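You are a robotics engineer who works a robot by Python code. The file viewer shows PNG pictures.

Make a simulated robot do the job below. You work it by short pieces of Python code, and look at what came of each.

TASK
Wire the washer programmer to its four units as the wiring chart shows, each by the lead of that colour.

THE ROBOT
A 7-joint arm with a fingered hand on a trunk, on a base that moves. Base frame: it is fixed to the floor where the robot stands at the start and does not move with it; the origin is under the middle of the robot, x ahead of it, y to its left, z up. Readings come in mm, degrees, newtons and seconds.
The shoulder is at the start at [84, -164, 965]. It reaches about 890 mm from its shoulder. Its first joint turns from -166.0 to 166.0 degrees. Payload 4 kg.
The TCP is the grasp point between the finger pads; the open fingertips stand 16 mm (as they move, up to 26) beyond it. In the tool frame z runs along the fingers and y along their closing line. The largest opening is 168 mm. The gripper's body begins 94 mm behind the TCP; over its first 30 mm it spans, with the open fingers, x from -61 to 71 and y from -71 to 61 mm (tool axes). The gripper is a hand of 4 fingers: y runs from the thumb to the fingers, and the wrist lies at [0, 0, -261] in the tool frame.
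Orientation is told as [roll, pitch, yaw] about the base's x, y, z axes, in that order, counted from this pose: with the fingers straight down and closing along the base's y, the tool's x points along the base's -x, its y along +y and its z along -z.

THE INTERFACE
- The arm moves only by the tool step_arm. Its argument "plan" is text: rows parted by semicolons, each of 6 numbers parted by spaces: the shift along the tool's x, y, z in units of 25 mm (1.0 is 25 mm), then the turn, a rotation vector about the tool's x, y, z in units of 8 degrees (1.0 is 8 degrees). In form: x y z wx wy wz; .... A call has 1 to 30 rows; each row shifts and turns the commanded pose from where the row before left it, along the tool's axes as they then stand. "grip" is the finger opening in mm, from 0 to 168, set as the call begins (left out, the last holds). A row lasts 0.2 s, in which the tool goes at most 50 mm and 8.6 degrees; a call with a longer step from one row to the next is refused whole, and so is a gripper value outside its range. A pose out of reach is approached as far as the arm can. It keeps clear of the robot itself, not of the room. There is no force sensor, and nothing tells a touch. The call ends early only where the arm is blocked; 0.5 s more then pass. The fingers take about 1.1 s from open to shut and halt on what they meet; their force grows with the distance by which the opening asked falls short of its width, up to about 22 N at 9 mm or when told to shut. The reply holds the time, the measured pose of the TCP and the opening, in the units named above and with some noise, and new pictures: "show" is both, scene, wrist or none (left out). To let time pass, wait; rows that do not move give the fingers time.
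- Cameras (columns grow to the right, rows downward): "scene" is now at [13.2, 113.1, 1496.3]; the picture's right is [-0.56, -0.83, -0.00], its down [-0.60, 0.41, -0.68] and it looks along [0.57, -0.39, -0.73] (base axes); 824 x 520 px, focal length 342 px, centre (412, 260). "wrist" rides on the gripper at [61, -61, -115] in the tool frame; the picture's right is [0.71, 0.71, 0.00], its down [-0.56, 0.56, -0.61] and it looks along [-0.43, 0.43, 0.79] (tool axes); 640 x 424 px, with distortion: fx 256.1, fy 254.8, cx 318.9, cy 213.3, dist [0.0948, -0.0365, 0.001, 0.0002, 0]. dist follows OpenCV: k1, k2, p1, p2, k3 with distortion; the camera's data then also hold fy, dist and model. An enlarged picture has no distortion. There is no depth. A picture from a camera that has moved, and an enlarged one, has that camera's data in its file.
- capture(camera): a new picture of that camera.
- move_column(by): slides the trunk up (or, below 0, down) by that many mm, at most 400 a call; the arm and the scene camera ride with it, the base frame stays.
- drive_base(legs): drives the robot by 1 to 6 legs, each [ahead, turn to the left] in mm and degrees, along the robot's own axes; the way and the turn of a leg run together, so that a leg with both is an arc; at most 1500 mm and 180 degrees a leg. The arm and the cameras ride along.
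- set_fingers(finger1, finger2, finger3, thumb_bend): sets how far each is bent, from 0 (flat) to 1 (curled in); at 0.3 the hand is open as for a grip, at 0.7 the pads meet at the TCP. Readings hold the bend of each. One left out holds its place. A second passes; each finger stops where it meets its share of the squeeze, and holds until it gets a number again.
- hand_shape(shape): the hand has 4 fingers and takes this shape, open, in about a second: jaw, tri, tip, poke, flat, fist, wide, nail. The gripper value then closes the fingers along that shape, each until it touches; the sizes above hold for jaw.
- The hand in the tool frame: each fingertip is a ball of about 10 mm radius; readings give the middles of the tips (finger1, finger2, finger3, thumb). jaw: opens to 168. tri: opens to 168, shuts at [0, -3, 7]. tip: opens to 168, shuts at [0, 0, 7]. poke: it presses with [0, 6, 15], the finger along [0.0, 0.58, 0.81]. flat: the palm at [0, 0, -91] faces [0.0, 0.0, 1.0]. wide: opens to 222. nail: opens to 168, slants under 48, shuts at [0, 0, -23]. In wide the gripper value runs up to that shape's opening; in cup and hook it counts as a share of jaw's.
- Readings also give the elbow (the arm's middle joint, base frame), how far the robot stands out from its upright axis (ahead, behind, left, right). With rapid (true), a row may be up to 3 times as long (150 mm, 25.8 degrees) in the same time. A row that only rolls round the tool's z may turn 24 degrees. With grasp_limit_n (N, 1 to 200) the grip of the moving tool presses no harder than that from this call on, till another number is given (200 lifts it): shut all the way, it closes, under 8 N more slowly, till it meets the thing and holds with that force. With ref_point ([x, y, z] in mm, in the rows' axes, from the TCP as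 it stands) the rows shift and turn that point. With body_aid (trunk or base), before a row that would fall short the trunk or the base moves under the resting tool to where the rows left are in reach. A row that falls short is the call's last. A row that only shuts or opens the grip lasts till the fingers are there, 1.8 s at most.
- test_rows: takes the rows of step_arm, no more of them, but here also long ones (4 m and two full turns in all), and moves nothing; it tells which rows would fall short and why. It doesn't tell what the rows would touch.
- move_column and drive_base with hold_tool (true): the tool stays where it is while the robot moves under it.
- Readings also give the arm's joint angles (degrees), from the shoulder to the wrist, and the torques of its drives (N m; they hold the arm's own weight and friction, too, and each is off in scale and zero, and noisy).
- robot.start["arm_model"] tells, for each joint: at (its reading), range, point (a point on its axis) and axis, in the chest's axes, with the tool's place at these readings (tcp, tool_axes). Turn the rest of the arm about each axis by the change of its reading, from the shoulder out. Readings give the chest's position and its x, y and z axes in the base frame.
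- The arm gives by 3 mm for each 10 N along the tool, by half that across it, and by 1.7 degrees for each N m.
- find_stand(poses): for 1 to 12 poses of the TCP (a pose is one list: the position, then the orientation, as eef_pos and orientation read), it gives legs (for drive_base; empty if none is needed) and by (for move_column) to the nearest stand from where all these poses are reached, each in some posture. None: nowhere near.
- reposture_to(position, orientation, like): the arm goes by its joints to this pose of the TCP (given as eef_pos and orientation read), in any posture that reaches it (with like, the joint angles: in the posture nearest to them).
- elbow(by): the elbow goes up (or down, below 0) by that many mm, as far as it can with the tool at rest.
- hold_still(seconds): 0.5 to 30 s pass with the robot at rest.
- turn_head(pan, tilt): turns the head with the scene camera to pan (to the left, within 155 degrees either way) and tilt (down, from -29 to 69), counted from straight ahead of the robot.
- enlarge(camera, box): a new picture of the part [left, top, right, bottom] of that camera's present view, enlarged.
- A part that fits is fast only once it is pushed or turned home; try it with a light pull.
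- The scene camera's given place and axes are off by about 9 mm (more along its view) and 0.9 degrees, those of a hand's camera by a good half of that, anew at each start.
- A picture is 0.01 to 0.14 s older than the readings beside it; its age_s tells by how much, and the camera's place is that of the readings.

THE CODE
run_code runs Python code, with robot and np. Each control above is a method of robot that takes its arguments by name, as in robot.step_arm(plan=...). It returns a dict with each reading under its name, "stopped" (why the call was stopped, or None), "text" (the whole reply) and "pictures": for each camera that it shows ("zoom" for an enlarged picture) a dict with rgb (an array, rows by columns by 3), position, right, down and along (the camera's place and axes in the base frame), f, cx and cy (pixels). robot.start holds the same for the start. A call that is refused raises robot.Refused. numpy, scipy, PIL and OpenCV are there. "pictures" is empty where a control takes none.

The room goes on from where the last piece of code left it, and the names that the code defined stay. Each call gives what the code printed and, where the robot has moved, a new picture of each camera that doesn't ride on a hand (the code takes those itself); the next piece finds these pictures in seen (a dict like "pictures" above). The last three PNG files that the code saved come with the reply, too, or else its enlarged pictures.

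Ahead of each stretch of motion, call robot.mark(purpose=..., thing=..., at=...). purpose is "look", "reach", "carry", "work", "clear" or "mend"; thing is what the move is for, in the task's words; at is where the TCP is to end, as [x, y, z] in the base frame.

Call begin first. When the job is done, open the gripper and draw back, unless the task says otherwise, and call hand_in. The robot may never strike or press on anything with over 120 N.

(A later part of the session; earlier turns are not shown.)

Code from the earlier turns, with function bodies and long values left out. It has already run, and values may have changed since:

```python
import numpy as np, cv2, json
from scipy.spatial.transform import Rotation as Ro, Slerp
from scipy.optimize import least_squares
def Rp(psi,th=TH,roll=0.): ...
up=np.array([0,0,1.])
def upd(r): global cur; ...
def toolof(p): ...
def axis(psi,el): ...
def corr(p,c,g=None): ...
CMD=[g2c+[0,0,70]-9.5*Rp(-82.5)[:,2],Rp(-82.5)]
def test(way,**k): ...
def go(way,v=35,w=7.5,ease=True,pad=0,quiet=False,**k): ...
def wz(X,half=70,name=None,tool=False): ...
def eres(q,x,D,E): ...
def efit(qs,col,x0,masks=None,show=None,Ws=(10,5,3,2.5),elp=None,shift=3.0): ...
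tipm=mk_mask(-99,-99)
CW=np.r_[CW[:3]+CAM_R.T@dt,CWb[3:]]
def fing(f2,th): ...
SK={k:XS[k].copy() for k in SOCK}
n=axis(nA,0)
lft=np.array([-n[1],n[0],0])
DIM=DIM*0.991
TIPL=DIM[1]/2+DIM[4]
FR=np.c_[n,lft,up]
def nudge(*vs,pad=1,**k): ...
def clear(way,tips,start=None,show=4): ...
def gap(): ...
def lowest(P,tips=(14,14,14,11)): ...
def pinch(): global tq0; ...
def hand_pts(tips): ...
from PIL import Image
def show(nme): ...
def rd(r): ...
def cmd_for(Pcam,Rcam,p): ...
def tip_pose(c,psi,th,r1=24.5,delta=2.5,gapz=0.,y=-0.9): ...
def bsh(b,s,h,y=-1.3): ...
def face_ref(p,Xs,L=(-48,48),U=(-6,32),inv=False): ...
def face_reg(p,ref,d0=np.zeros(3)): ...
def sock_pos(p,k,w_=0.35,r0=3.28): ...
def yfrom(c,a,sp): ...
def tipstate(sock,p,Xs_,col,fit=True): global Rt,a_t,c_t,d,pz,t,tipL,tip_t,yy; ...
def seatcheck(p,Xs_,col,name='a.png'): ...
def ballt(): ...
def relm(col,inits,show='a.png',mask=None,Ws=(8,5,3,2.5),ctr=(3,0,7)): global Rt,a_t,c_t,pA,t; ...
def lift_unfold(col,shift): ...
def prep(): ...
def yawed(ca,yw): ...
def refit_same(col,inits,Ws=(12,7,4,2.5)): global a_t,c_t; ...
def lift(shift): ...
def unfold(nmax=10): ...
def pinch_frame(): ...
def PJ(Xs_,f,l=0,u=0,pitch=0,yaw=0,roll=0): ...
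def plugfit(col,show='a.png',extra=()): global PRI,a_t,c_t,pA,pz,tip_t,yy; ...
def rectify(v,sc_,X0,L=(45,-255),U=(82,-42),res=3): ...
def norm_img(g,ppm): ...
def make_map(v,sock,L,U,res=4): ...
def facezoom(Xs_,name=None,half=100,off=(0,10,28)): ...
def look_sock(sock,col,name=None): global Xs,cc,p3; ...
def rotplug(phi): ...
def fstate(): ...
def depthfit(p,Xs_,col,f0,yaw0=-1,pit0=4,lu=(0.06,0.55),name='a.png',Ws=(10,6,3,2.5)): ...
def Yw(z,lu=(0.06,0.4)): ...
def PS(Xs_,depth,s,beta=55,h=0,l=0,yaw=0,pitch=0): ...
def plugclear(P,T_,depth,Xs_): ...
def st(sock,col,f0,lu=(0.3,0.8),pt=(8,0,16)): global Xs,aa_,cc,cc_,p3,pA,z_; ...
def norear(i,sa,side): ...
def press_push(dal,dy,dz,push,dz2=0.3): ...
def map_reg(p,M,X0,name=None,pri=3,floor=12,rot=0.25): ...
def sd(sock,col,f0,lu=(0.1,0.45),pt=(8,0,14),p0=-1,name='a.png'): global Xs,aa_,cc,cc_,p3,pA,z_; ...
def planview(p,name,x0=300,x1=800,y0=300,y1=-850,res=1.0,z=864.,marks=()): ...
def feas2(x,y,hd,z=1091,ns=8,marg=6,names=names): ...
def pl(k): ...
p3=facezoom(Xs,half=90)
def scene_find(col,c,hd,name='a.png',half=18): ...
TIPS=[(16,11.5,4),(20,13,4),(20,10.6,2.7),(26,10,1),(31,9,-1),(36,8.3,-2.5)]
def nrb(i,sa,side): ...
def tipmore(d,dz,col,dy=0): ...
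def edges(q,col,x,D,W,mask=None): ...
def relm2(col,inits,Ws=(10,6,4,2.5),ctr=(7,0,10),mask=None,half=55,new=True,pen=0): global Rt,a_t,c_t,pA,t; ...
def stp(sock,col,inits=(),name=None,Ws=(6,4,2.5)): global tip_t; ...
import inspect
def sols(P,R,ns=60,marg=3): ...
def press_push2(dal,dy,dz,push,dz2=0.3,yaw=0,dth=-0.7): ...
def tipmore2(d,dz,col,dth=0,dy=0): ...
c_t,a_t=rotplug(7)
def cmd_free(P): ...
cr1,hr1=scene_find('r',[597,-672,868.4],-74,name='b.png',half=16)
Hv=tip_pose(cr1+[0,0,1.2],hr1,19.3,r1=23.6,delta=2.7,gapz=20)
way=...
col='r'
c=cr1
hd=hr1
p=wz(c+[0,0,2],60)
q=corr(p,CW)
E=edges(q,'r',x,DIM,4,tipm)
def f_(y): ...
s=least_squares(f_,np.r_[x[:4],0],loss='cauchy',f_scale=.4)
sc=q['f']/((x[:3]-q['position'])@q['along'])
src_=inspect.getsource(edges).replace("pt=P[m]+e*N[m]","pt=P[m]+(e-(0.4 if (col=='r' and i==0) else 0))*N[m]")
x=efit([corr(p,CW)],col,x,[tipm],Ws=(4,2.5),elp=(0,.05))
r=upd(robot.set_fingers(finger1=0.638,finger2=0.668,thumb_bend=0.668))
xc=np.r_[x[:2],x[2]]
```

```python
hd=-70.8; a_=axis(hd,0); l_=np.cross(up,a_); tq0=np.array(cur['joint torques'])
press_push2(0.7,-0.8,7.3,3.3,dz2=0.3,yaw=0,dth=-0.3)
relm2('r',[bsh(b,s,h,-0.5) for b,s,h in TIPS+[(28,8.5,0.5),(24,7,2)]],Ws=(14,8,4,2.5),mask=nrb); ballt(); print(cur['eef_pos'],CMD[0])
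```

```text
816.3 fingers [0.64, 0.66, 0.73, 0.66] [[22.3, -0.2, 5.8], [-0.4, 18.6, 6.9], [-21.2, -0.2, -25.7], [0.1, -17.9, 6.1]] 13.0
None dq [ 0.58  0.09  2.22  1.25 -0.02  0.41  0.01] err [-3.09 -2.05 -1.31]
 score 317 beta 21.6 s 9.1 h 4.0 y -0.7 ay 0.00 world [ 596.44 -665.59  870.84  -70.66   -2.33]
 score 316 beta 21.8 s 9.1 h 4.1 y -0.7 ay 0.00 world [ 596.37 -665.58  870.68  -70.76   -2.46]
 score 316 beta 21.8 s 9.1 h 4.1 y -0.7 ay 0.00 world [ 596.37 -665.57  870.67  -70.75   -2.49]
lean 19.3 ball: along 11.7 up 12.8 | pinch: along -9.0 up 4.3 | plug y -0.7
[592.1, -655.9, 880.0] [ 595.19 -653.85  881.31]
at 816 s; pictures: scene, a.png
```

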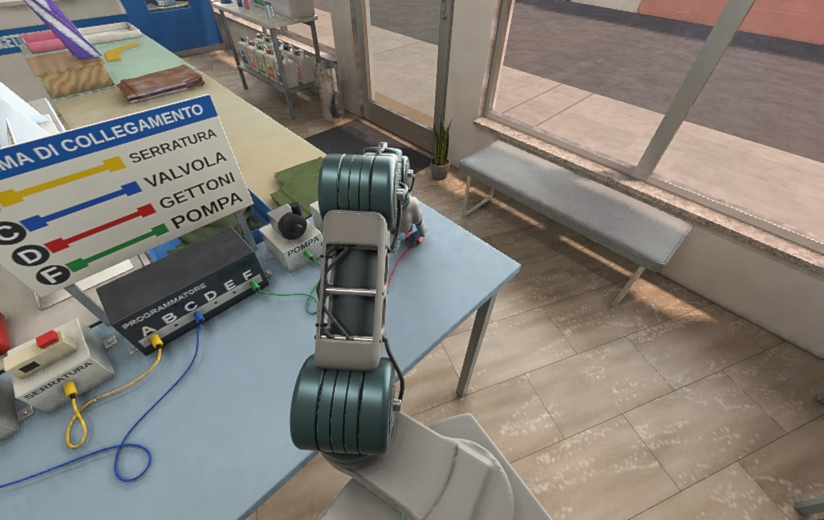

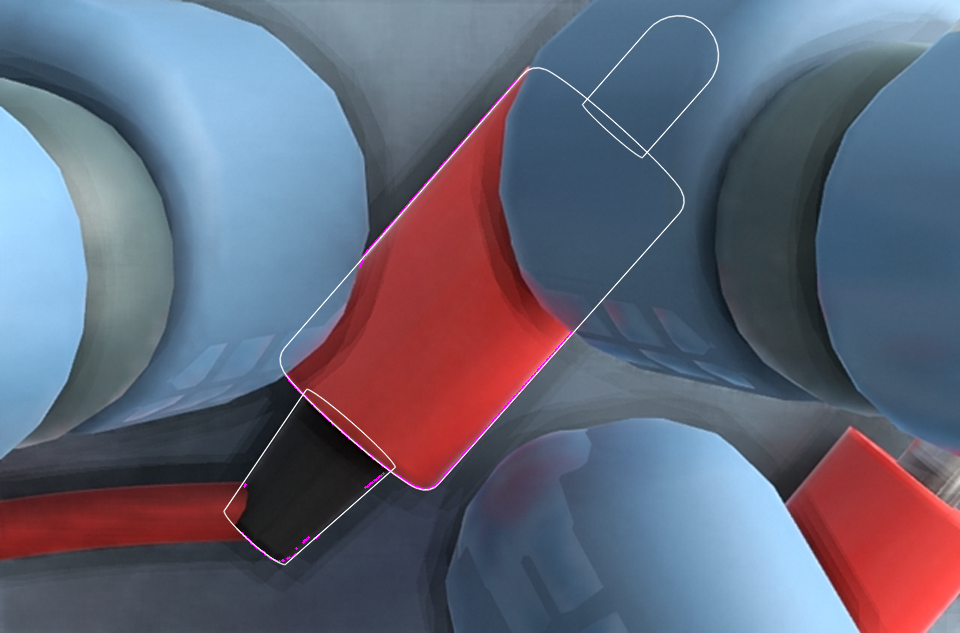

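```python
tipmore2(2.4,0.0,'r',dth=0.4)
```

```text
817.4 fingers [0.65, 0.66, 0.73, 0.66] [[21.2, -0.1, 4.8], [-0.4, 18.6, 6.9], [-21.2, -0.2, -25.7], [0.1, -17.9, 6.1]] 12.9
dq [0.67 0.31 1.9  1.31 0.12 0.41 0.  ] err [-1.09 -1.17 -1.56]
 score 351 beta 29.5 s 7.5 h 0.8 y -0.5 ay 0.01 world [ 597.85 -667.89  871.29  -71.18   -9.98]
 score 350 beta 29.5 s 7.5 h 0.8 y -0.5 ay 0.01 world [ 597.85 -667.89  871.29  -71.18   -9.98]
 score 350 beta 29.5 s 7.5 h 0.8 y -0.5 ay 0.01 world [ 597.85 -667.89  871.29  -71.17   -9.97]
lean 19.6 ball: along 12.0 up 11.3 | pinch: along -7.3 up 2.1 | plug y -0.5
[594.9, -657.3, 879.6] [ 595.99 -656.13  881.16]
at 818 s; pictures: scene, a.png
```

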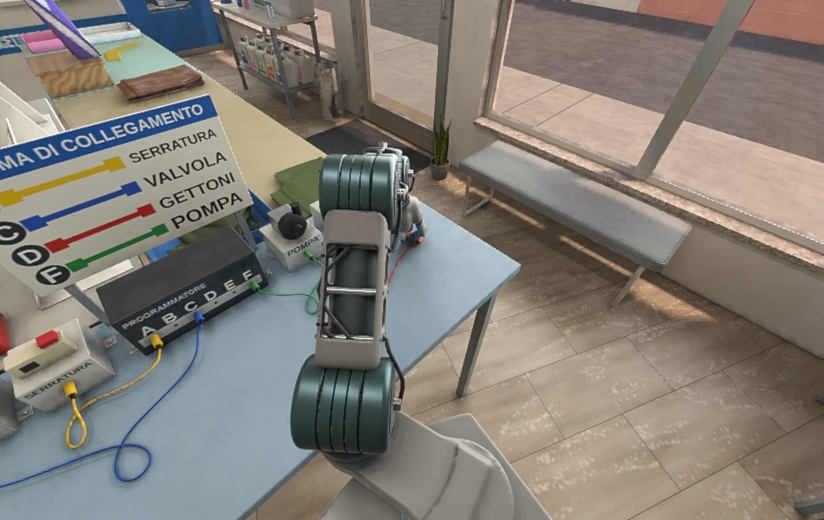

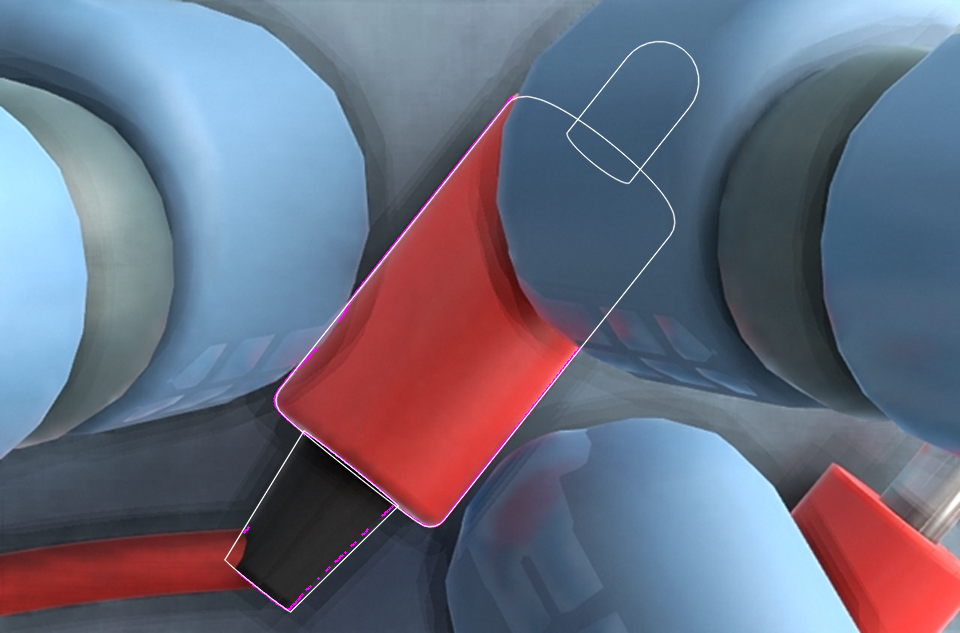

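```python
tipmore2(2.0,-0.1,'r',dth=0.4)
```

```text
818.5 fingers [0.64, 0.66, 0.73, 0.66] [[22.1, 0.3, 5.9], [-0.4, 18.6, 6.9], [-21.2, -0.2, -25.7], [0.1, -17.9, 6.1]] 13.1
dq [0.47 0.59 1.97 1.62 0.04 0.32 0.  ] err [-1.05 -1.87 -1.61]
 score 361 beta 36.4 s 6.7 h -1.3 y -0.6 ay 0.01 world [ 597.96 -668.6   874.51  -71.17  -16.56]
 score 361 beta 36.4 s 6.7 h -1.3 y -0.6 ay 0.01 world [ 597.96 -668.6   874.51  -71.17  -16.56]
 score 361 beta 36.4 s 6.7 h -1.3 y -0.6 ay 0.01 world [ 597.96 -668.6   874.51  -71.17  -16.56]
lean 19.8 ball: along 13.6 up 9.2 | pinch: along -6.8 up 0.6 | plug y -0.6
[595.6, -659.9, 879.5] [ 596.65 -658.03  881.11]
at 819 s; pictures: scene, a.png
```

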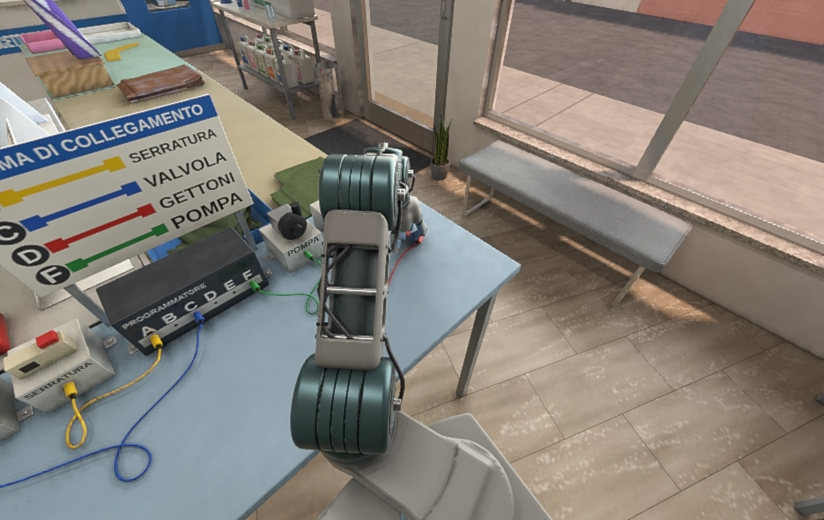

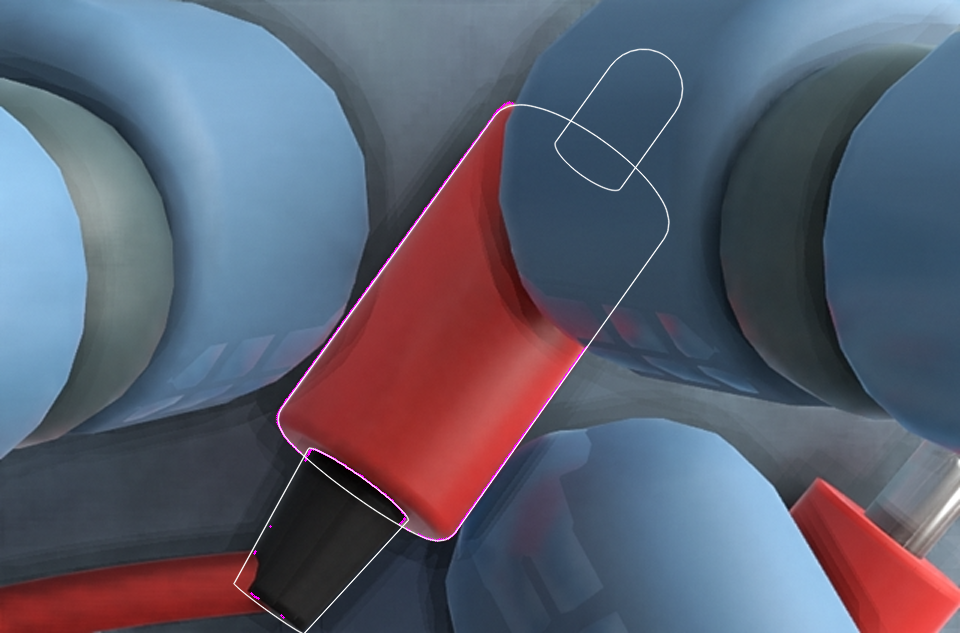

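```python
tipmore2(1.3,0.15,'r',dth=0.3)
```

```text
819.2 fingers [0.64, 0.66, 0.73, 0.66] [[22.1, 0.3, 5.9], [-0.4, 18.6, 6.9], [-21.2, -0.2, -25.7], [0.1, -17.9, 6.1]] 12.9
dq [-0.06  0.42  1.43  1.35  0.1   0.22 -0.03] err [-1.18 -1.13 -2.14]
 score 378 beta 44.8 s 5.4 h -3.7 y -0.9 ay 0.00 world [ 598.95 -670.72  875.66  -70.86  -24.39]
 score 378 beta 44.8 s 5.4 h -3.7 y -0.9 ay 0.00 world [ 598.95 -670.72  875.66  -70.86  -24.39]
 score 299 beta 45.5 s 7.3 h -3.7 y -0.9 ay 0.01 world [ 599.48 -672.35  874.8   -71.33  -25.17]
lean 20.4 ball: along 13.9 up 7.6 | pinch: along -6.4 up -1.1 | plug y -0.9
[595.9, -660.4, 878.7] [ 597.08 -659.27  880.84]
at 820 s; pictures: scene, a.png
```

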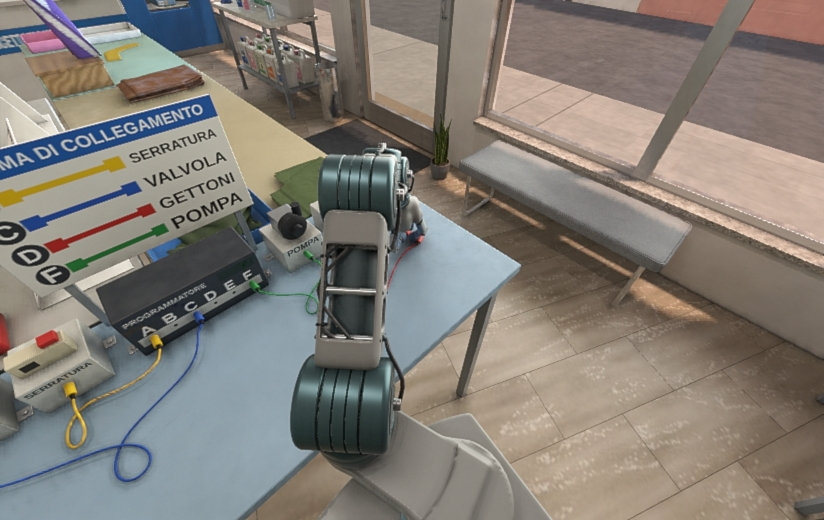

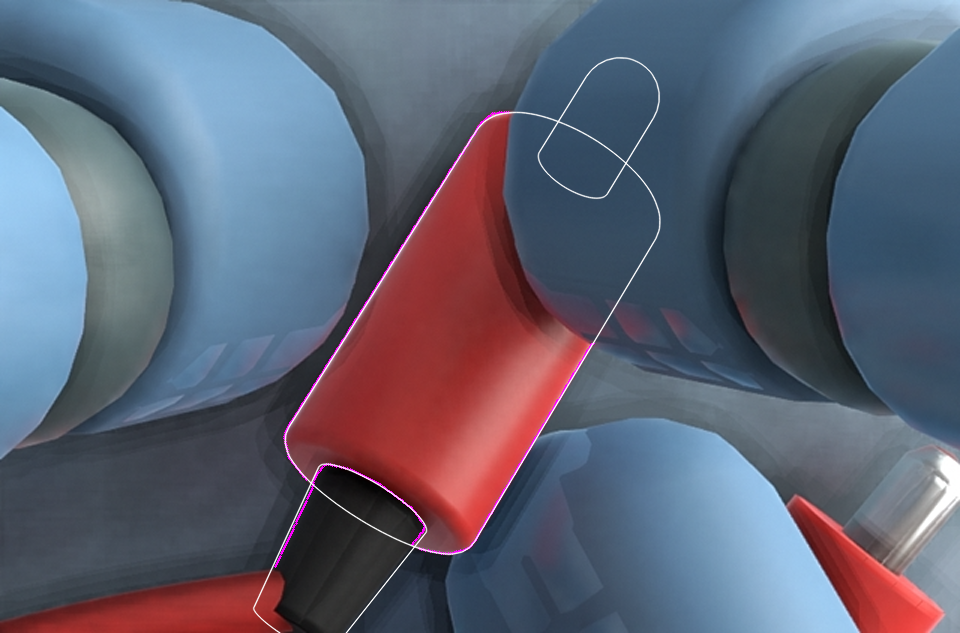

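```python
pinch(); rd(cur)
robot.mark(purpose='carry',thing='first red plug to programmer socket D',at=[float(v) for v in SK['D']-25*n])
if gap()<30.5 and abs(cur['fingertips'][1][1]+cur['fingertips'][3][1])<6:
    lift([4,6,28]); print(gap())
relm2('r',[yawed(bsh(b,s,h,y),yw) for b,s,h in ((45,5.6,-2.3),(49,5.5,-2.8)) for y,yw in ((0.3,0),(1.5,-3),(0.5,5))],Ws=(10,6,3,2.5),ctr=(4,0,7),mask=nrb)
```

```text
bend [0.64, 0.67, 0.73, 0.69] [-0.3 14.6  6.8] [  0.  -13.7   7.9] dist 28.3 dq [ 0.96  0.34 -0.12 -0.06  0.12  0.08  0.01] None
820.7 fingers [0.64, 0.67, 0.73, 0.69] [[22.1, 0.3, 5.9], [-0.3, 14.6, 6.8], [-21.2, -0.2, -25.7], [0.0, -13.7, 7.9]] 11.1
822.1 fingers [0.64, 0.67, 0.73, 0.69] [[22.1, 0.3, 5.9], [0.5, 15.7, 7.1], [-21.2, -0.2, -25.7], [0.0, -13.7, 7.9]] 11.1
29.415132160165452
 score 310 beta 45.3 s 6.7 h -1.0 y 0.9 ay 0.05 world [ 601.02 -664.86  898.72  -73.62  -25.07]
 score 310 beta 45.3 s 6.7 h -1.0 y 0.9 ay 0.05 world [ 601.02 -664.86  898.72  -73.62  -25.07]
 score 310 beta 45.3 s 6.7 h -1.0 y 0.9 ay 0.05 world [ 601.02 -664.86  898.72  -73.62  -25.07]
at 822 s; pictures: scene, a.png
```

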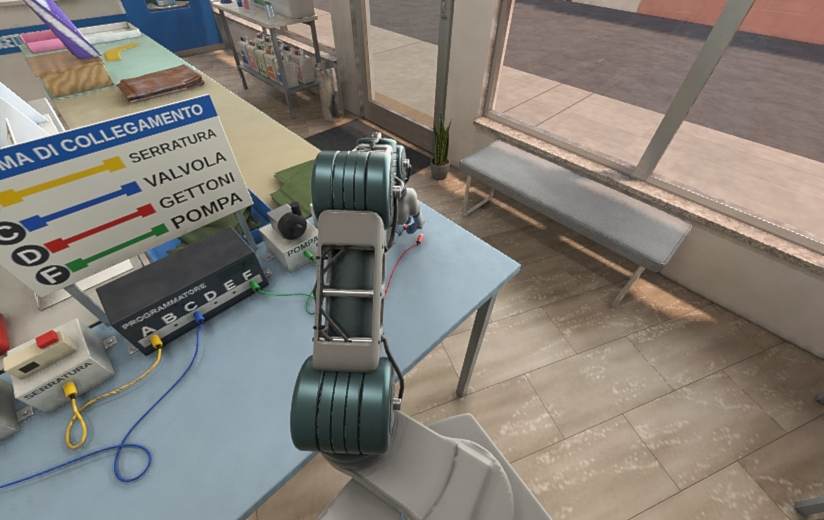

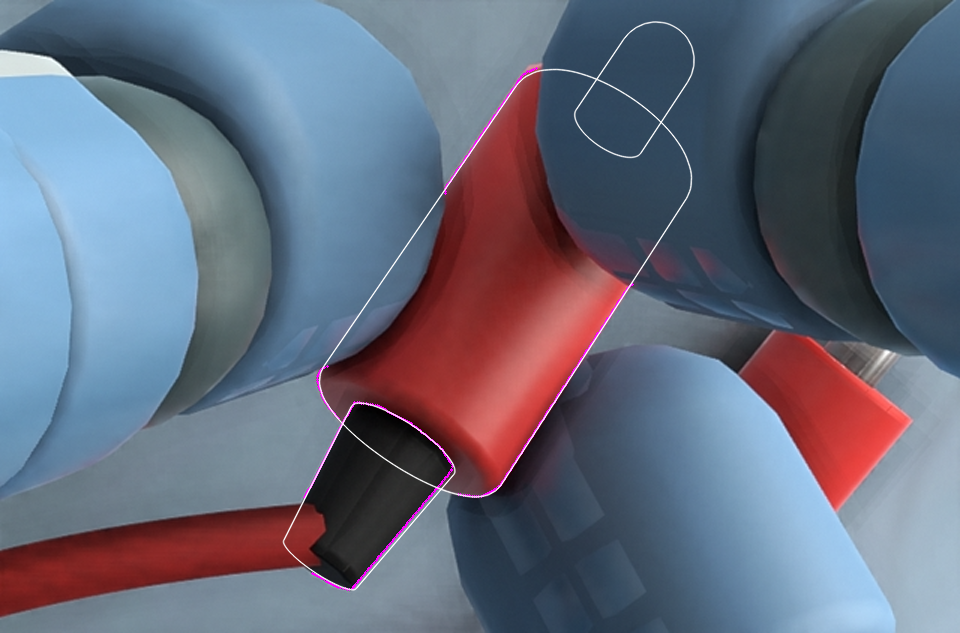

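```python
tip_t=c_t+TIPL*a_t; Xs=SK['D'].copy()
Wend=PJ(Xs,-22,1.5,3.5,pitch=-2)
way=[(np.array([610.,-600,965]),Rp(-53,25)),(np.array([625.,-470,1030]),Rp(-29,33)),(np.array([638.,-330,1035]),Rp(-12,40)),(np.array([652.,-225,975]),Wend[1]),(Wend[0]-22*n+12*up-3*lft,Wend[1]),Wend]
clear(way,(22,15,-1,14)); test(way,v=26,w=6.5); print(Wend[0]); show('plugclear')
```

```text
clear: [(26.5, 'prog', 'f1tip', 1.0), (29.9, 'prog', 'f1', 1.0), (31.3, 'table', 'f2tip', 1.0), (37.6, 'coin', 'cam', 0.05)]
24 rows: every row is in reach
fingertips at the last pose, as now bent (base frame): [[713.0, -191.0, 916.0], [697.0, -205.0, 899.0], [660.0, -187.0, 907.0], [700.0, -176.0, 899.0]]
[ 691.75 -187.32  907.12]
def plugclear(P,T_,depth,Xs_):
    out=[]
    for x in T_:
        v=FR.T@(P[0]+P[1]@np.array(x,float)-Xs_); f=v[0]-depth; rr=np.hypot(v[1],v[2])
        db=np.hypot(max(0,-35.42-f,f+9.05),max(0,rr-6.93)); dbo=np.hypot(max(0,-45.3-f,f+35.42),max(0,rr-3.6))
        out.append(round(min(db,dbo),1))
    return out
at 822 s; pictures: scene
```

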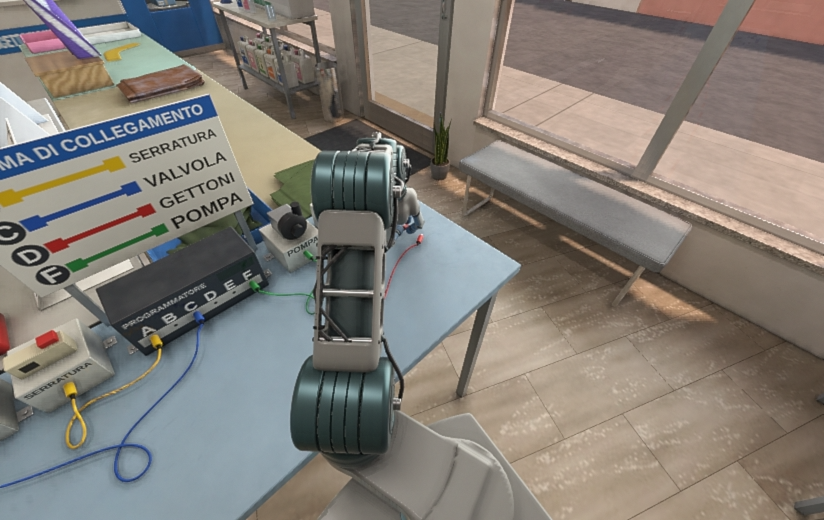

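```python
def nbclear(P,tips,k):
    X,Rr,N=hand_pts(tips); V=(P[0]+X@P[1].T-SK[k])@FR; rr=np.hypot(V[:,1],V[:,2]); f=V[:,0]
    db=np.hypot(np.maximum(0,np.maximum(-26.4-f,f)),np.maximum(0,rr-6.93)); dbo=np.hypot(np.maximum(0,np.maximum(-36.3-f,f+26.4)),np.maximum(0,rr-3.6)); d_=np.minimum(db,dbo)-Rr
    return round(float(d_.min()),1),str(N[d_.argmin()])
for P,tips in ((PJ(Xs,4,0,0),(22,15,-1,14)),(PS(Xs,4,5,53,l=4),(22,19,-1,19)),(PS(Xs,4,19.5,50),(22,21,-1,20)),(PS(Xs,9,17,50),(30,27,-1,22)),(PS(Xs,9,17,50),(30,27,-1,27))): print(nbclear(P,tips,'C'),nbclear(P,tips,'F'))
go(way,v=26,w=6.5,pad=1); rd(cur); print(gap())
stp('D','r',name='b.png')
```

```text
(5.0, 'th') (32.5, 'f2')
(-2.2, 'thtip') (35.1, 'f2')
(5.5, 'thtip') (38.1, 'f2')
(0.7, 'thtip') (32.0, 'f2')
(-2.3, 'thtip') (32.0, 'f2')
t 827.5 err [ 0.55 -1.38 -2.82] [ 0.2   0.7  -0.27] q [-71.4, 76.8, 22.2, 130.8, -14.2, -17.7, 74.1] 
 bend [0.64, 0.67, 0.73, 0.69] tips [0.5, 15.7, 7.1] [-0.3, -12.3, 7.9] chest z 1090.6
827.5 fingers [0.64, 0.67, 0.73, 0.69] [[23.3, 0.2, 5.6], [0.5, 15.7, 7.1], [-21.2, -0.2, -25.7], [-0.3, -12.3, 7.9]] 11.1
28.02284782101919
 score 311 beta 46.5 s 6.9 h -0.8 y 1.1 ay 0.04 world [ 704.63 -192.43  901.86   -5.69    0.25]
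 score 311 beta 46.5 s 6.9 h -0.8 y 1.1 ay 0.04 world [ 704.63 -192.43  901.86   -5.69    0.25]
map reg n 6550 corr 0.926 d [-0.67  1.16  1.92] rot [ 0.28 -0.1  -0.07]
PIN TIP rel D [-19.83  -3.25  -0.86] yaw -0.1 nose-down -0.3  hand [-54.13  -2.62   2.98]
fingers rel socket [array([-34.1,  -2.3,  16.1]), array([-48. , -18. ,  -1.8]), array([-87.4,  -3.8,   5.1]), array([-49.1,  10. ,  -2.4])] {'f2': 29.7, 'f3': 19.8, 'th': 30.2, 'wrist': 93.9}
[[23.3, 0.2, 5.6], [0.5, 15.7, 7.1], [-21.2, -0.2, -25.7], [-0.3, -12.3, 7.9]]
at 827 s; pictures: scene, a.png, b.png
```

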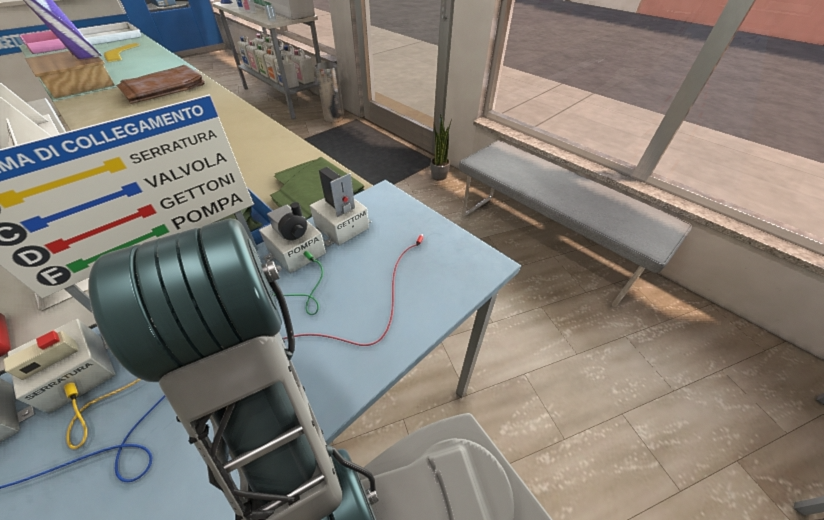

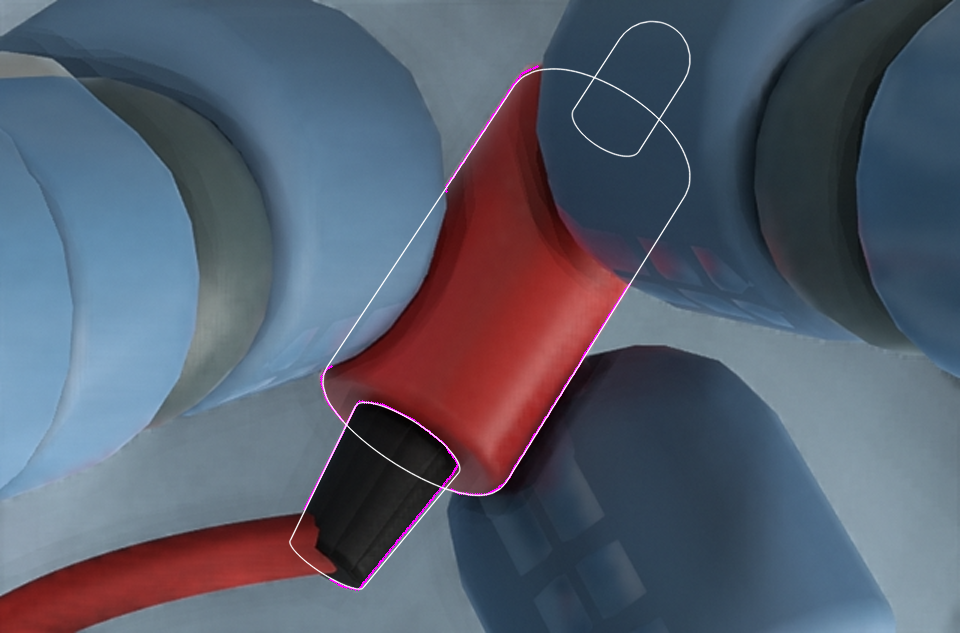

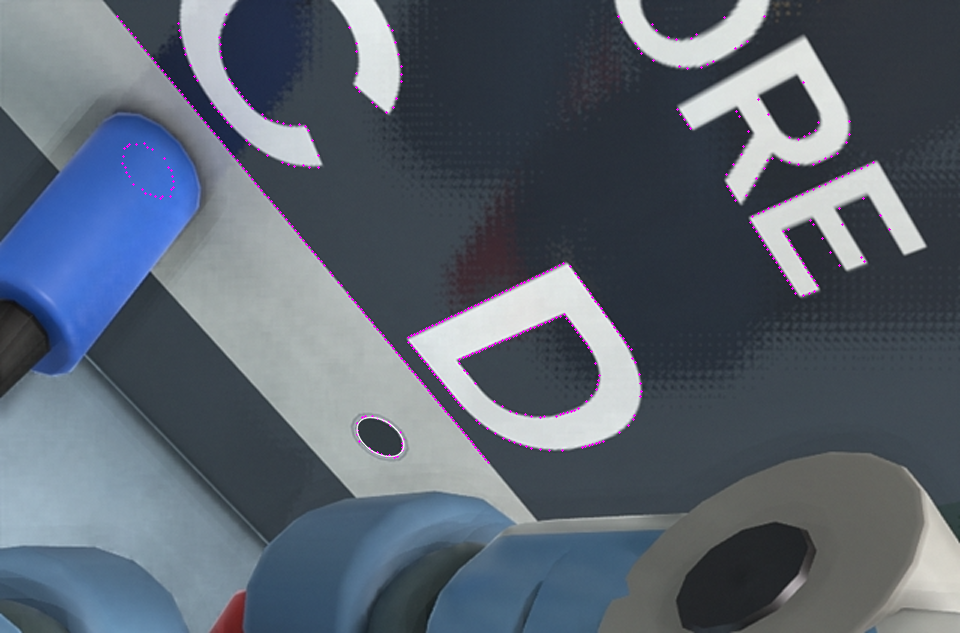

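```python
def rolled(P,X0,ang):
    Rr=Ro.from_rotvec(n*np.radians(ang)).as_matrix(); return (X0+Rr@(P[0]-X0),Rr@P[1])
for ro in (0,12,20):
    print(ro,[nbclear(rolled(P,Xs,ro),tips,'C')[0] for P,tips in ((PJ(Xs,4,0,0),(22,15,-1,14)),(PS(Xs,4,5,53,l=4),(22,19,-1,19)),(PS(Xs,4,19.5,50),(22,21,-1,20)),(PS(Xs,9,17,50),(30,27,-1,22)))],lowest(rolled(PS(Xs,4,5,53),Xs,ro),(22,19,21,19)))
    clear([rolled(PS(Xs,9,17,50),Xs,ro)],(24,15,-1,14),start=rolled(PS(Xs,4,5,53),Xs,ro))
print(PJ(Xs,4,0,0,roll=15)[1]-rolled(PJ(Xs,4,0,0),Xs,15)[1]); test([cmd_for(*PJ(Xs,-2.5,0.1,0.2,pitch=-1.5,roll=15),p3),cmd_for(*rolled(PS(Xs,12,5,53),Xs,15),p3)],v=5,w=4)
```

```text
0 [5.2, -2.1, 5.5, 1.2] {'f2': 31.8, 'f3': 14.2, 'th': 31.8, 'wrist': 84.8}
clear: [(3.0, 'prog', 'f1tip', 0.5), (8.2, 'prog', 'f1', 0.5), (32.0, 'table', 'f2tip', 0.5), (36.8, 'table', 'f3', 0.5)]
12 [8.6, 2.0, 8.6, 4.7] {'f2': 27.9, 'f3': 14.5, 'th': 35.8, 'wrist': 83.0}
clear: [(3.0, 'prog', 'f1tip', 0.5), (8.2, 'prog', 'f1', 0.5), (28.9, 'table', 'f2tip', 1.0), (34.9, 'table', 'f2', 0.5)]
20 [10.5, 5.0, 10.8, 6.5] {'f2': 25.3, 'f3': 15.0, 'th': 38.3, 'wrist': 80.0}
clear: [(3.0, 'prog', 'f1tip', 0.5), (8.2, 'prog', 'f1', 0.5), (26.9, 'table', 'f2tip', 1.0), (30.9, 'table', 'f2', 0.5)]
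[[ 0.  0.  0.]
 [-0.  0.  0.]
 [ 0. -0.  0.]]
8 rows: every row is in reach
fingertips at the last pose, as now bent (base frame): [[745.0, -197.0, 919.0], [731.0, -206.0, 897.0], [693.0, -188.0, 904.0], [734.0, -178.0, 904.0]]
at 827 s; pictures: scene
```

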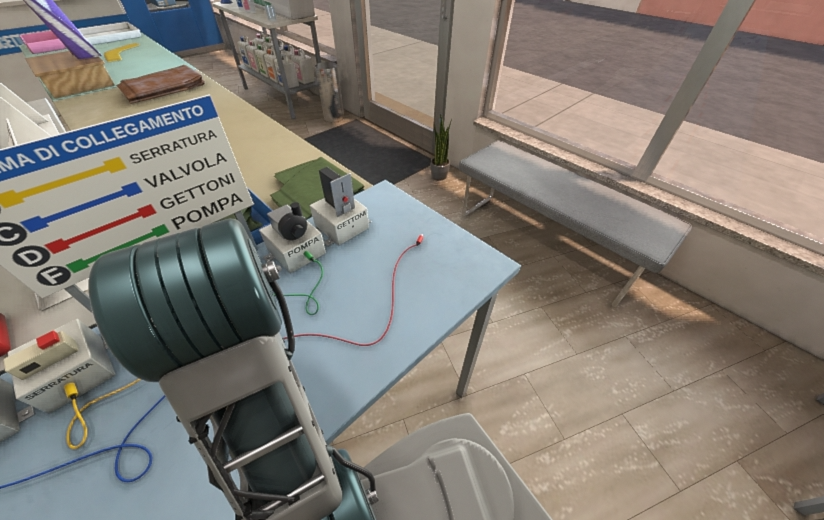

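```python
RO=15
robot.mark(purpose='work',thing='red lead plug into programmer socket D',at=[float(v) for v in Xs-26*n+4*up])
Wa=cmd_for(*PJ(Xs,-9,0.1,0.2,pitch=-1.5,roll=RO),p3); Wb=cmd_for(*PJ(Xs,-4,0.1,0.2,pitch=-1.5,roll=RO),p3)
go([Wa,Wb],v=4,w=4.5,pad=1)
stp('D','r',name='b.png')
```

```text
t 829.0 err [ 1.86 -2.67 -2.24] [ 0.12  0.51 -0.47] q [-63.3, 79.4, 27.1, 129.9, -33.0, -16.2, 70.5] 
 bend [0.64, 0.67, 0.73, 0.69] tips [0.5, 15.7, 7.1] [-0.3, -12.3, 7.9] chest z 1090.6
 score 319 beta 46.8 s 6.7 h -1.4 y 0.8 ay 0.04 world [ 721.1  -190.94  904.2    -5.14    1.55]
 score 311 beta 46.9 s 6.7 h -1.5 y 0.8 ay 0.04 world [ 721.08 -190.93  904.26   -5.17    1.52]
map reg n 5828 corr 0.892 d [0.28 0.72 0.82] rot [ 0.26 -0.08  0.12]
PIN TIP rel D [-3.87 -0.68  1.16] yaw 0.4 nose-down -1.6  hand [-38.    -1.49   3.58]
fingers rel socket [array([-18.3,  -4.5,  16.9]), array([-31.6, -15.1,  -4.9]), array([-71.3,  -3.3,   4.4]), array([-32.9,  12.1,   1.8])] {'f2': 27.9, 'f3': 21.7, 'th': 34.8, 'wrist': 88.5}
[[23.3, 0.2, 5.6], [0.5, 15.7, 7.1], [-21.2, -0.2, -25.7], [-0.3, -12.3, 7.9]]
at 829 s; pictures: scene, a.png, b.png
```

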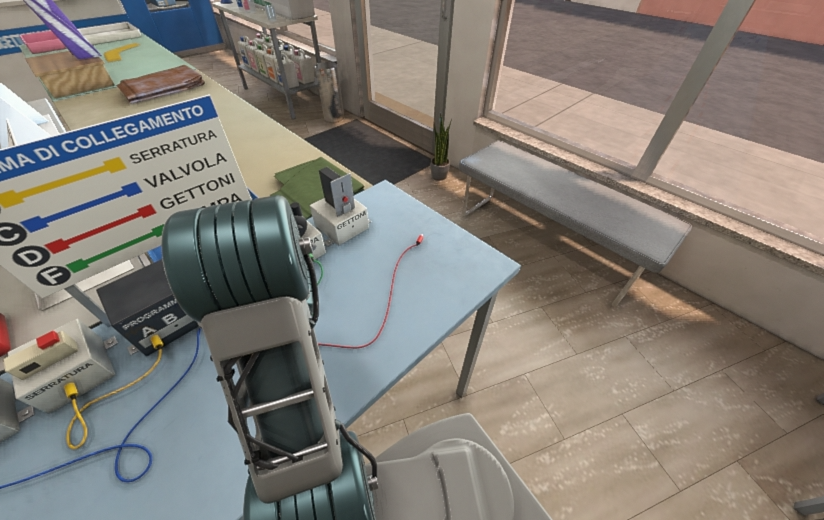

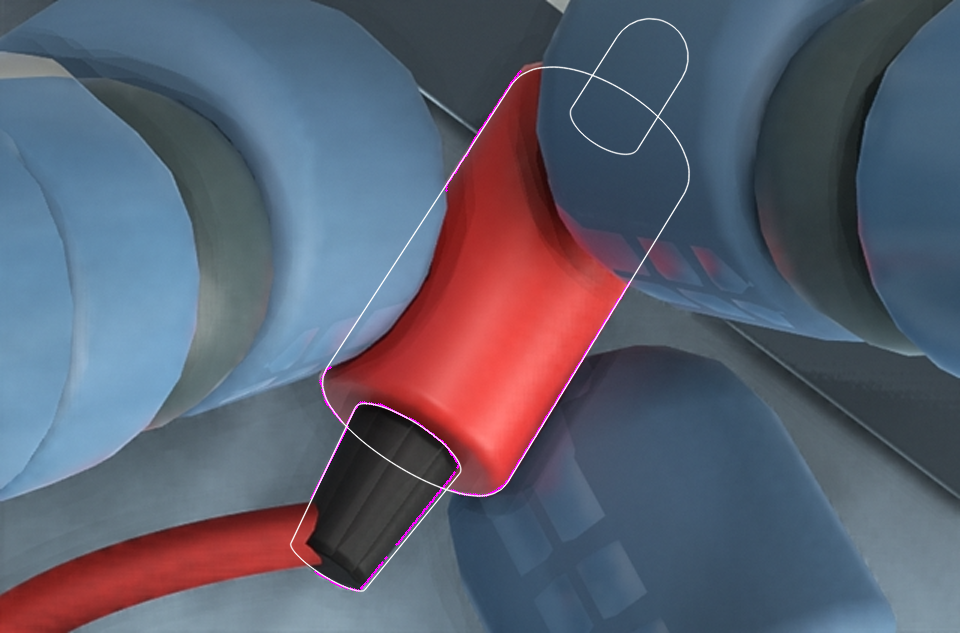

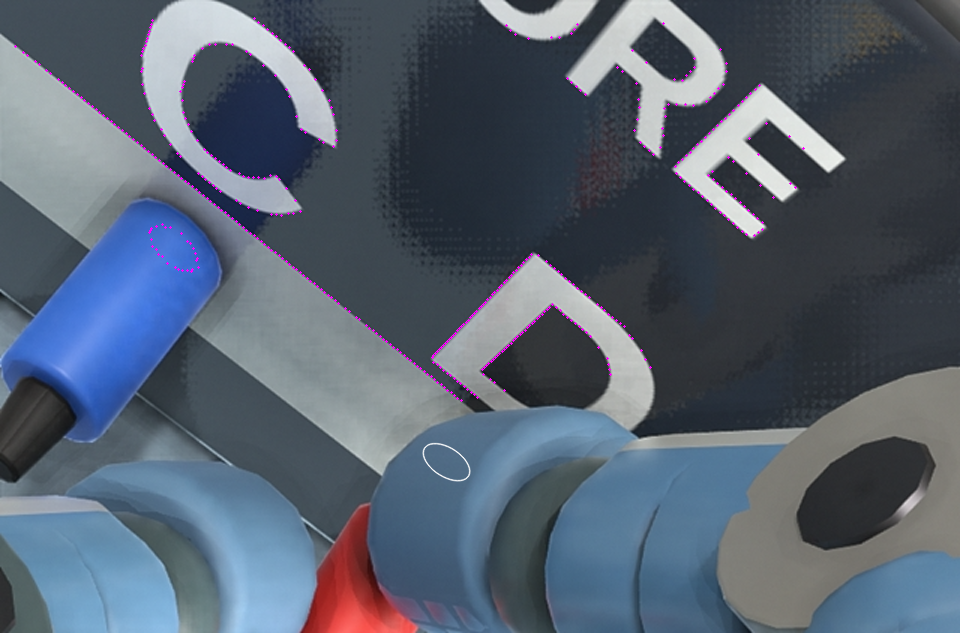

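```python
tq0=np.array(cur['joint torques'])
r=nudge([1.4,0.8,-0.9],[2.3,0,0],[2.2,0,0],pad=1)
stp('D','r',name='b.png')
```

```text
t 829.9 None err [ 0.83 -2.22 -3.24] tips [0.5, 15.7, 7.1] [-0.3, -12.3, 7.9] dq [-0.07  0.13 -0.75 -0.08 -0.26 -0.04  0.  ]
 score 309 beta 45.9 s 6.5 h -1.5 y 1.1 ay 0.08 world [ 725.81 -191.55  900.72   -7.52    1.67]
 score 307 beta 45.9 s 6.5 h -1.5 y 1.1 ay 0.08 world [ 725.81 -191.55  900.73   -7.52    1.68]
map reg n 5739 corr 0.871 d [ 0.39 -1.79 -1.93] rot [ 0.17 -0.05  0.1 ]
PIN TIP rel D [ 0.47  0.05 -0.34] yaw -2.0 nose-down -1.7  hand [-33.39   0.47   1.95]
fingers rel socket [array([-13.7,  -2.5,  15.2]), array([-27. , -13.1,  -6.5]), array([-66.6,  -1.3,   2.9]), array([-28.3,  14.1,   0.1])] {'f2': 24.4, 'f3': 18.1, 'th': 31.3, 'wrist': 85.2}
[[23.3, 0.2, 5.6], [0.5, 15.7, 7.1], [-21.2, -0.2, -25.7], [-0.3, -12.3, 7.9]]
at 830 s; pictures: scene, a.png, b.png
```

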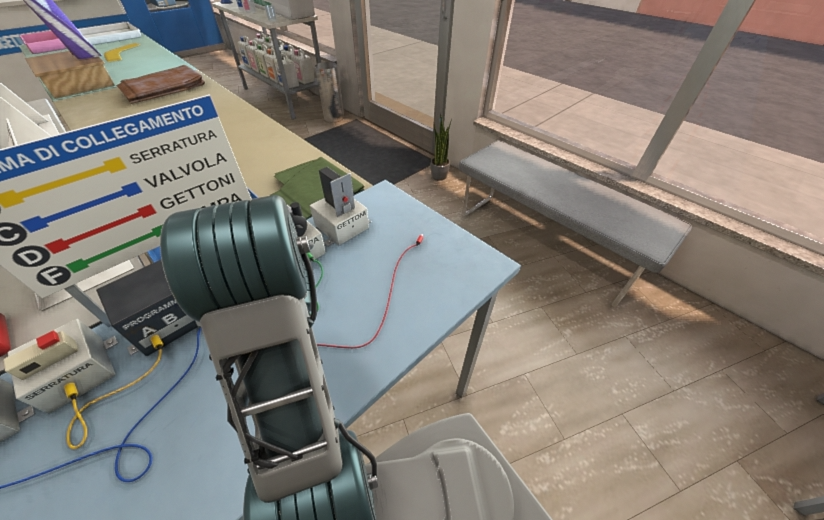

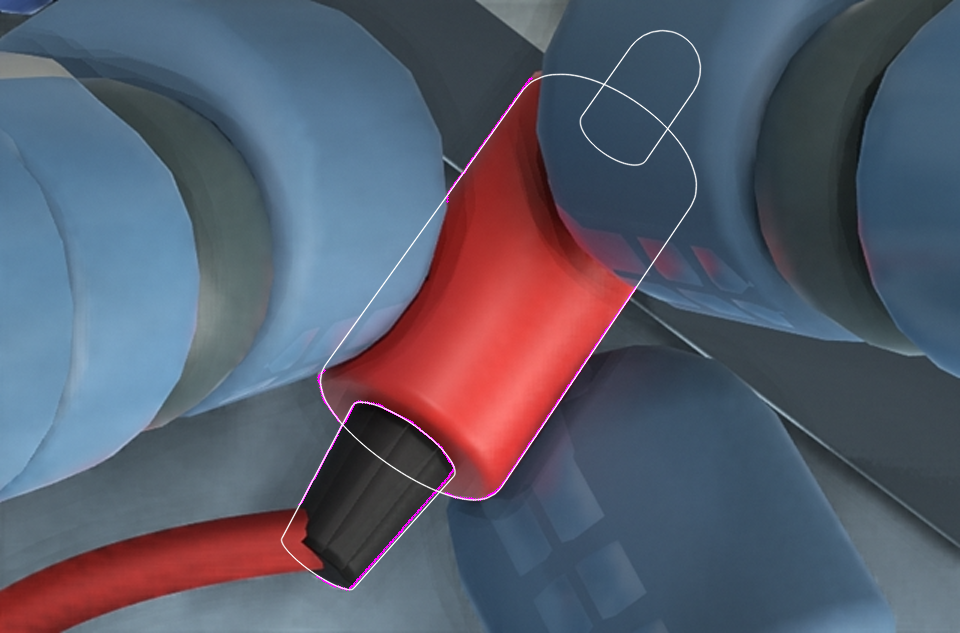

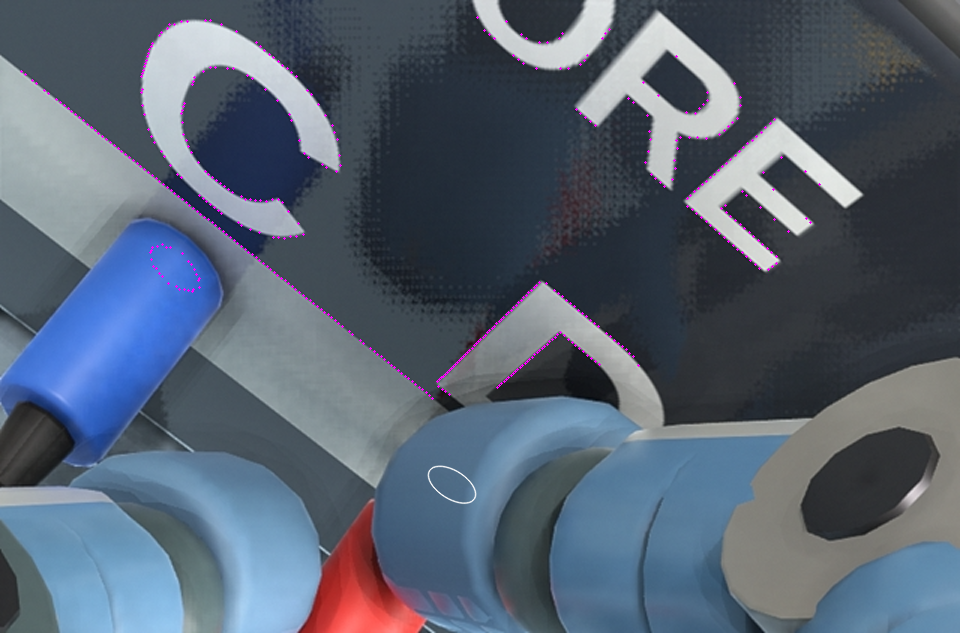

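```python
r=nudge([0.7,-0.4,0.4],[0.9,-0.2,0.3],pad=1,grasp_limit_n=200); print(gap())
stp('D','r',name='b.png')
```

```text
t 830.6 None err [-0.18 -1.46 -4.54] tips [0.5, 15.7, 7.1] [-0.3, -12.3, 7.9] dq [ 0.64 -0.45 -1.2  -1.28 -0.29 -0.43 -0.03]
28.02284782101919
 score 304 beta 46.6 s 6.1 h -1.6 y 0.9 ay 0.08 world [ 725.75 -190.87  901.51   -7.44    0.91]
 score 303 beta 46.6 s 6.1 h -1.7 y 0.9 ay 0.08 world [ 725.74 -190.87  901.53   -7.44    0.92]
map reg n 5476 corr 0.863 d [-0.91  0.69  0.28] rot [0.15 0.04 0.08]
PIN TIP rel D [ 1.26  0.06 -0.12] yaw -1.9 nose-down -0.9  hand [-32.24   0.36   2.42]
fingers rel socket [array([-12.5,  -2.6,  15.7]), array([-25.9, -13.2,  -6. ]), array([-65.5,  -1.4,   3.4]), array([-27.2,  14. ,   0.6])] {'f2': 25.1, 'f3': 18.8, 'th': 32.0, 'wrist': 86.0}
[[23.3, 0.2, 5.6], [0.5, 15.7, 7.1], [-21.2, -0.2, -25.7], [-0.3, -12.3, 7.9]]
at 831 s; pictures: scene, a.png, b.png
```

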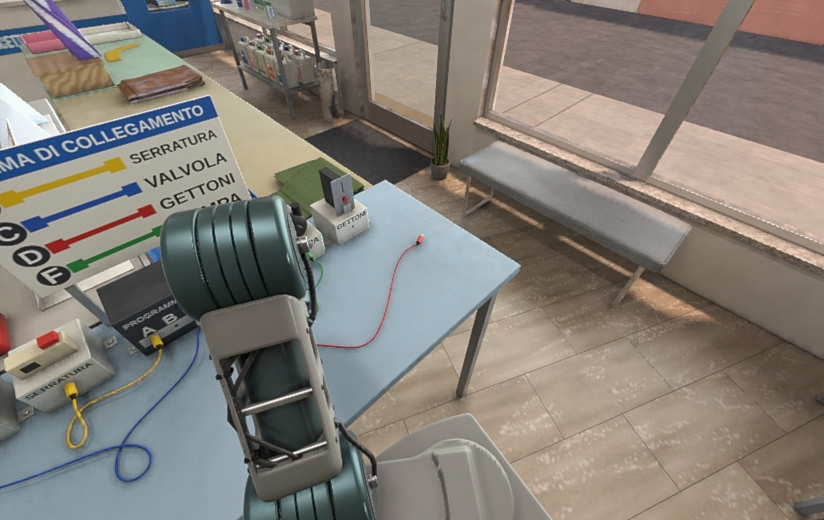

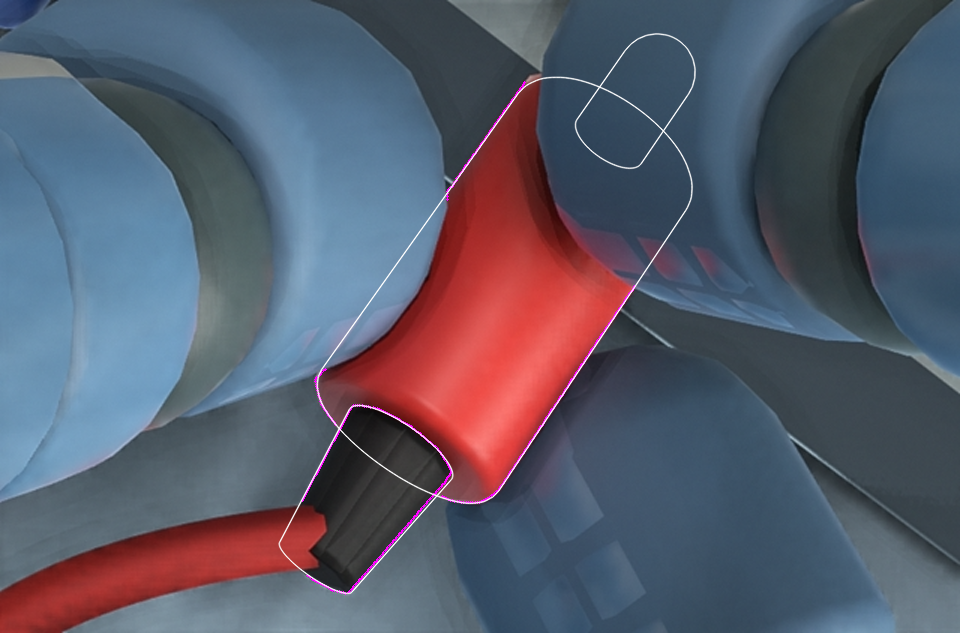

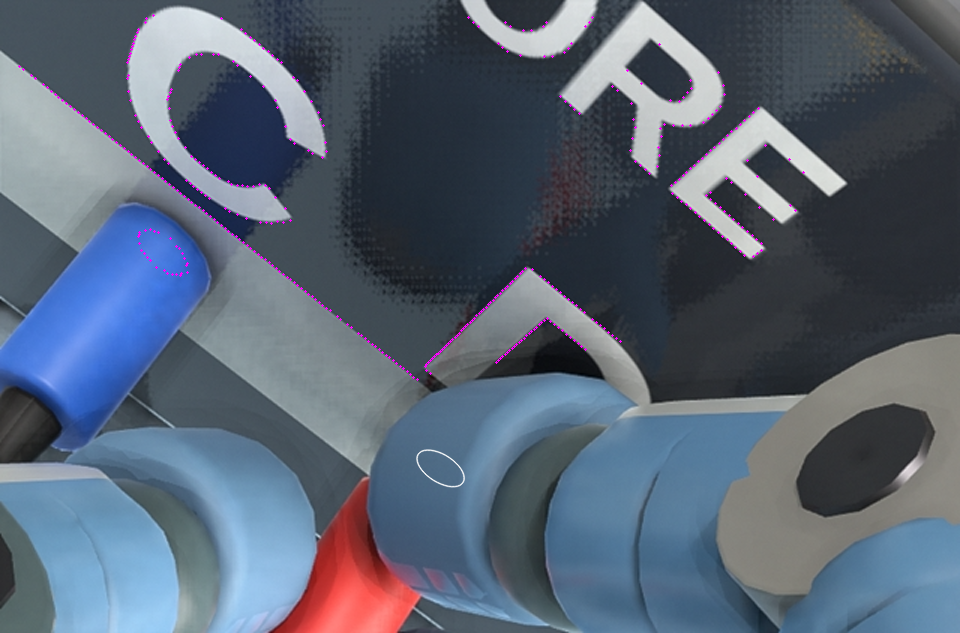

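```python
fing(0.74,0.74); rd(cur)
relm2('r',[yawed(bsh(b,6.1,h,y),yw) for b,h in ((46.6,-1.6),(44,-0.6),(50,-2.6)) for y,yw in ((4.0,-5),(2.5,-1))],Ws=(12,7,4,2.5),ctr=(4,3,7),mask=nrb); tip_t=c_t+TIPL*a_t
look_sock('D','r','b.png'); fstate()
```

```text
bend [0.64, 0.65, 0.73, 0.71] [ 0.2 18.9  8.7] [-0.6 -7.9  6.4] dist 26.9 dq [-0.58 -0.21 -1.07 -0.52 -0.68 -0.29 -0.07] None
831.5 fingers [0.64, 0.65, 0.73, 0.71] [[23.3, 0.2, 5.6], [0.2, 18.9, 8.7], [-21.2, -0.2, -25.7], [-0.6, -7.9, 6.4]] 9.3
 score 333 beta 49.1 s 5.7 h -2.1 y 4.2 ay -0.11 world [ 727.98 -195.31  900.75    3.53    1.63]
 score 333 beta 49.1 s 5.7 h -2.1 y 4.2 ay -0.11 world [ 727.98 -195.31  900.75    3.53    1.63]
 score 333 beta 49.1 s 5.7 h -2.1 y 4.2 ay -0.11 world [ 727.98 -195.31  900.75    3.53    1.63]
map reg n 5452 corr 0.856 d [ 1.37  0.05 -0.47] rot [ 0.12 -0.04  0.  ]
PIN TIP rel D [ 2.27  0.05 -0.14] yaw 9.1 nose-down -1.6  hand [-30.82  -0.63   2.81]
fingers rel socket [array([-11.1,  -3.6,  16.1]), array([-23.3, -16.9,  -7.7]), array([-64.1,  -2.3,   3.7]), array([-26.8,   8.4,   0.5])] {'f2': 25.1, 'f3': 18.7, 'th': 31.9, 'wrist': 85.8}
at 832 s; pictures: scene, a.png, b.png
```

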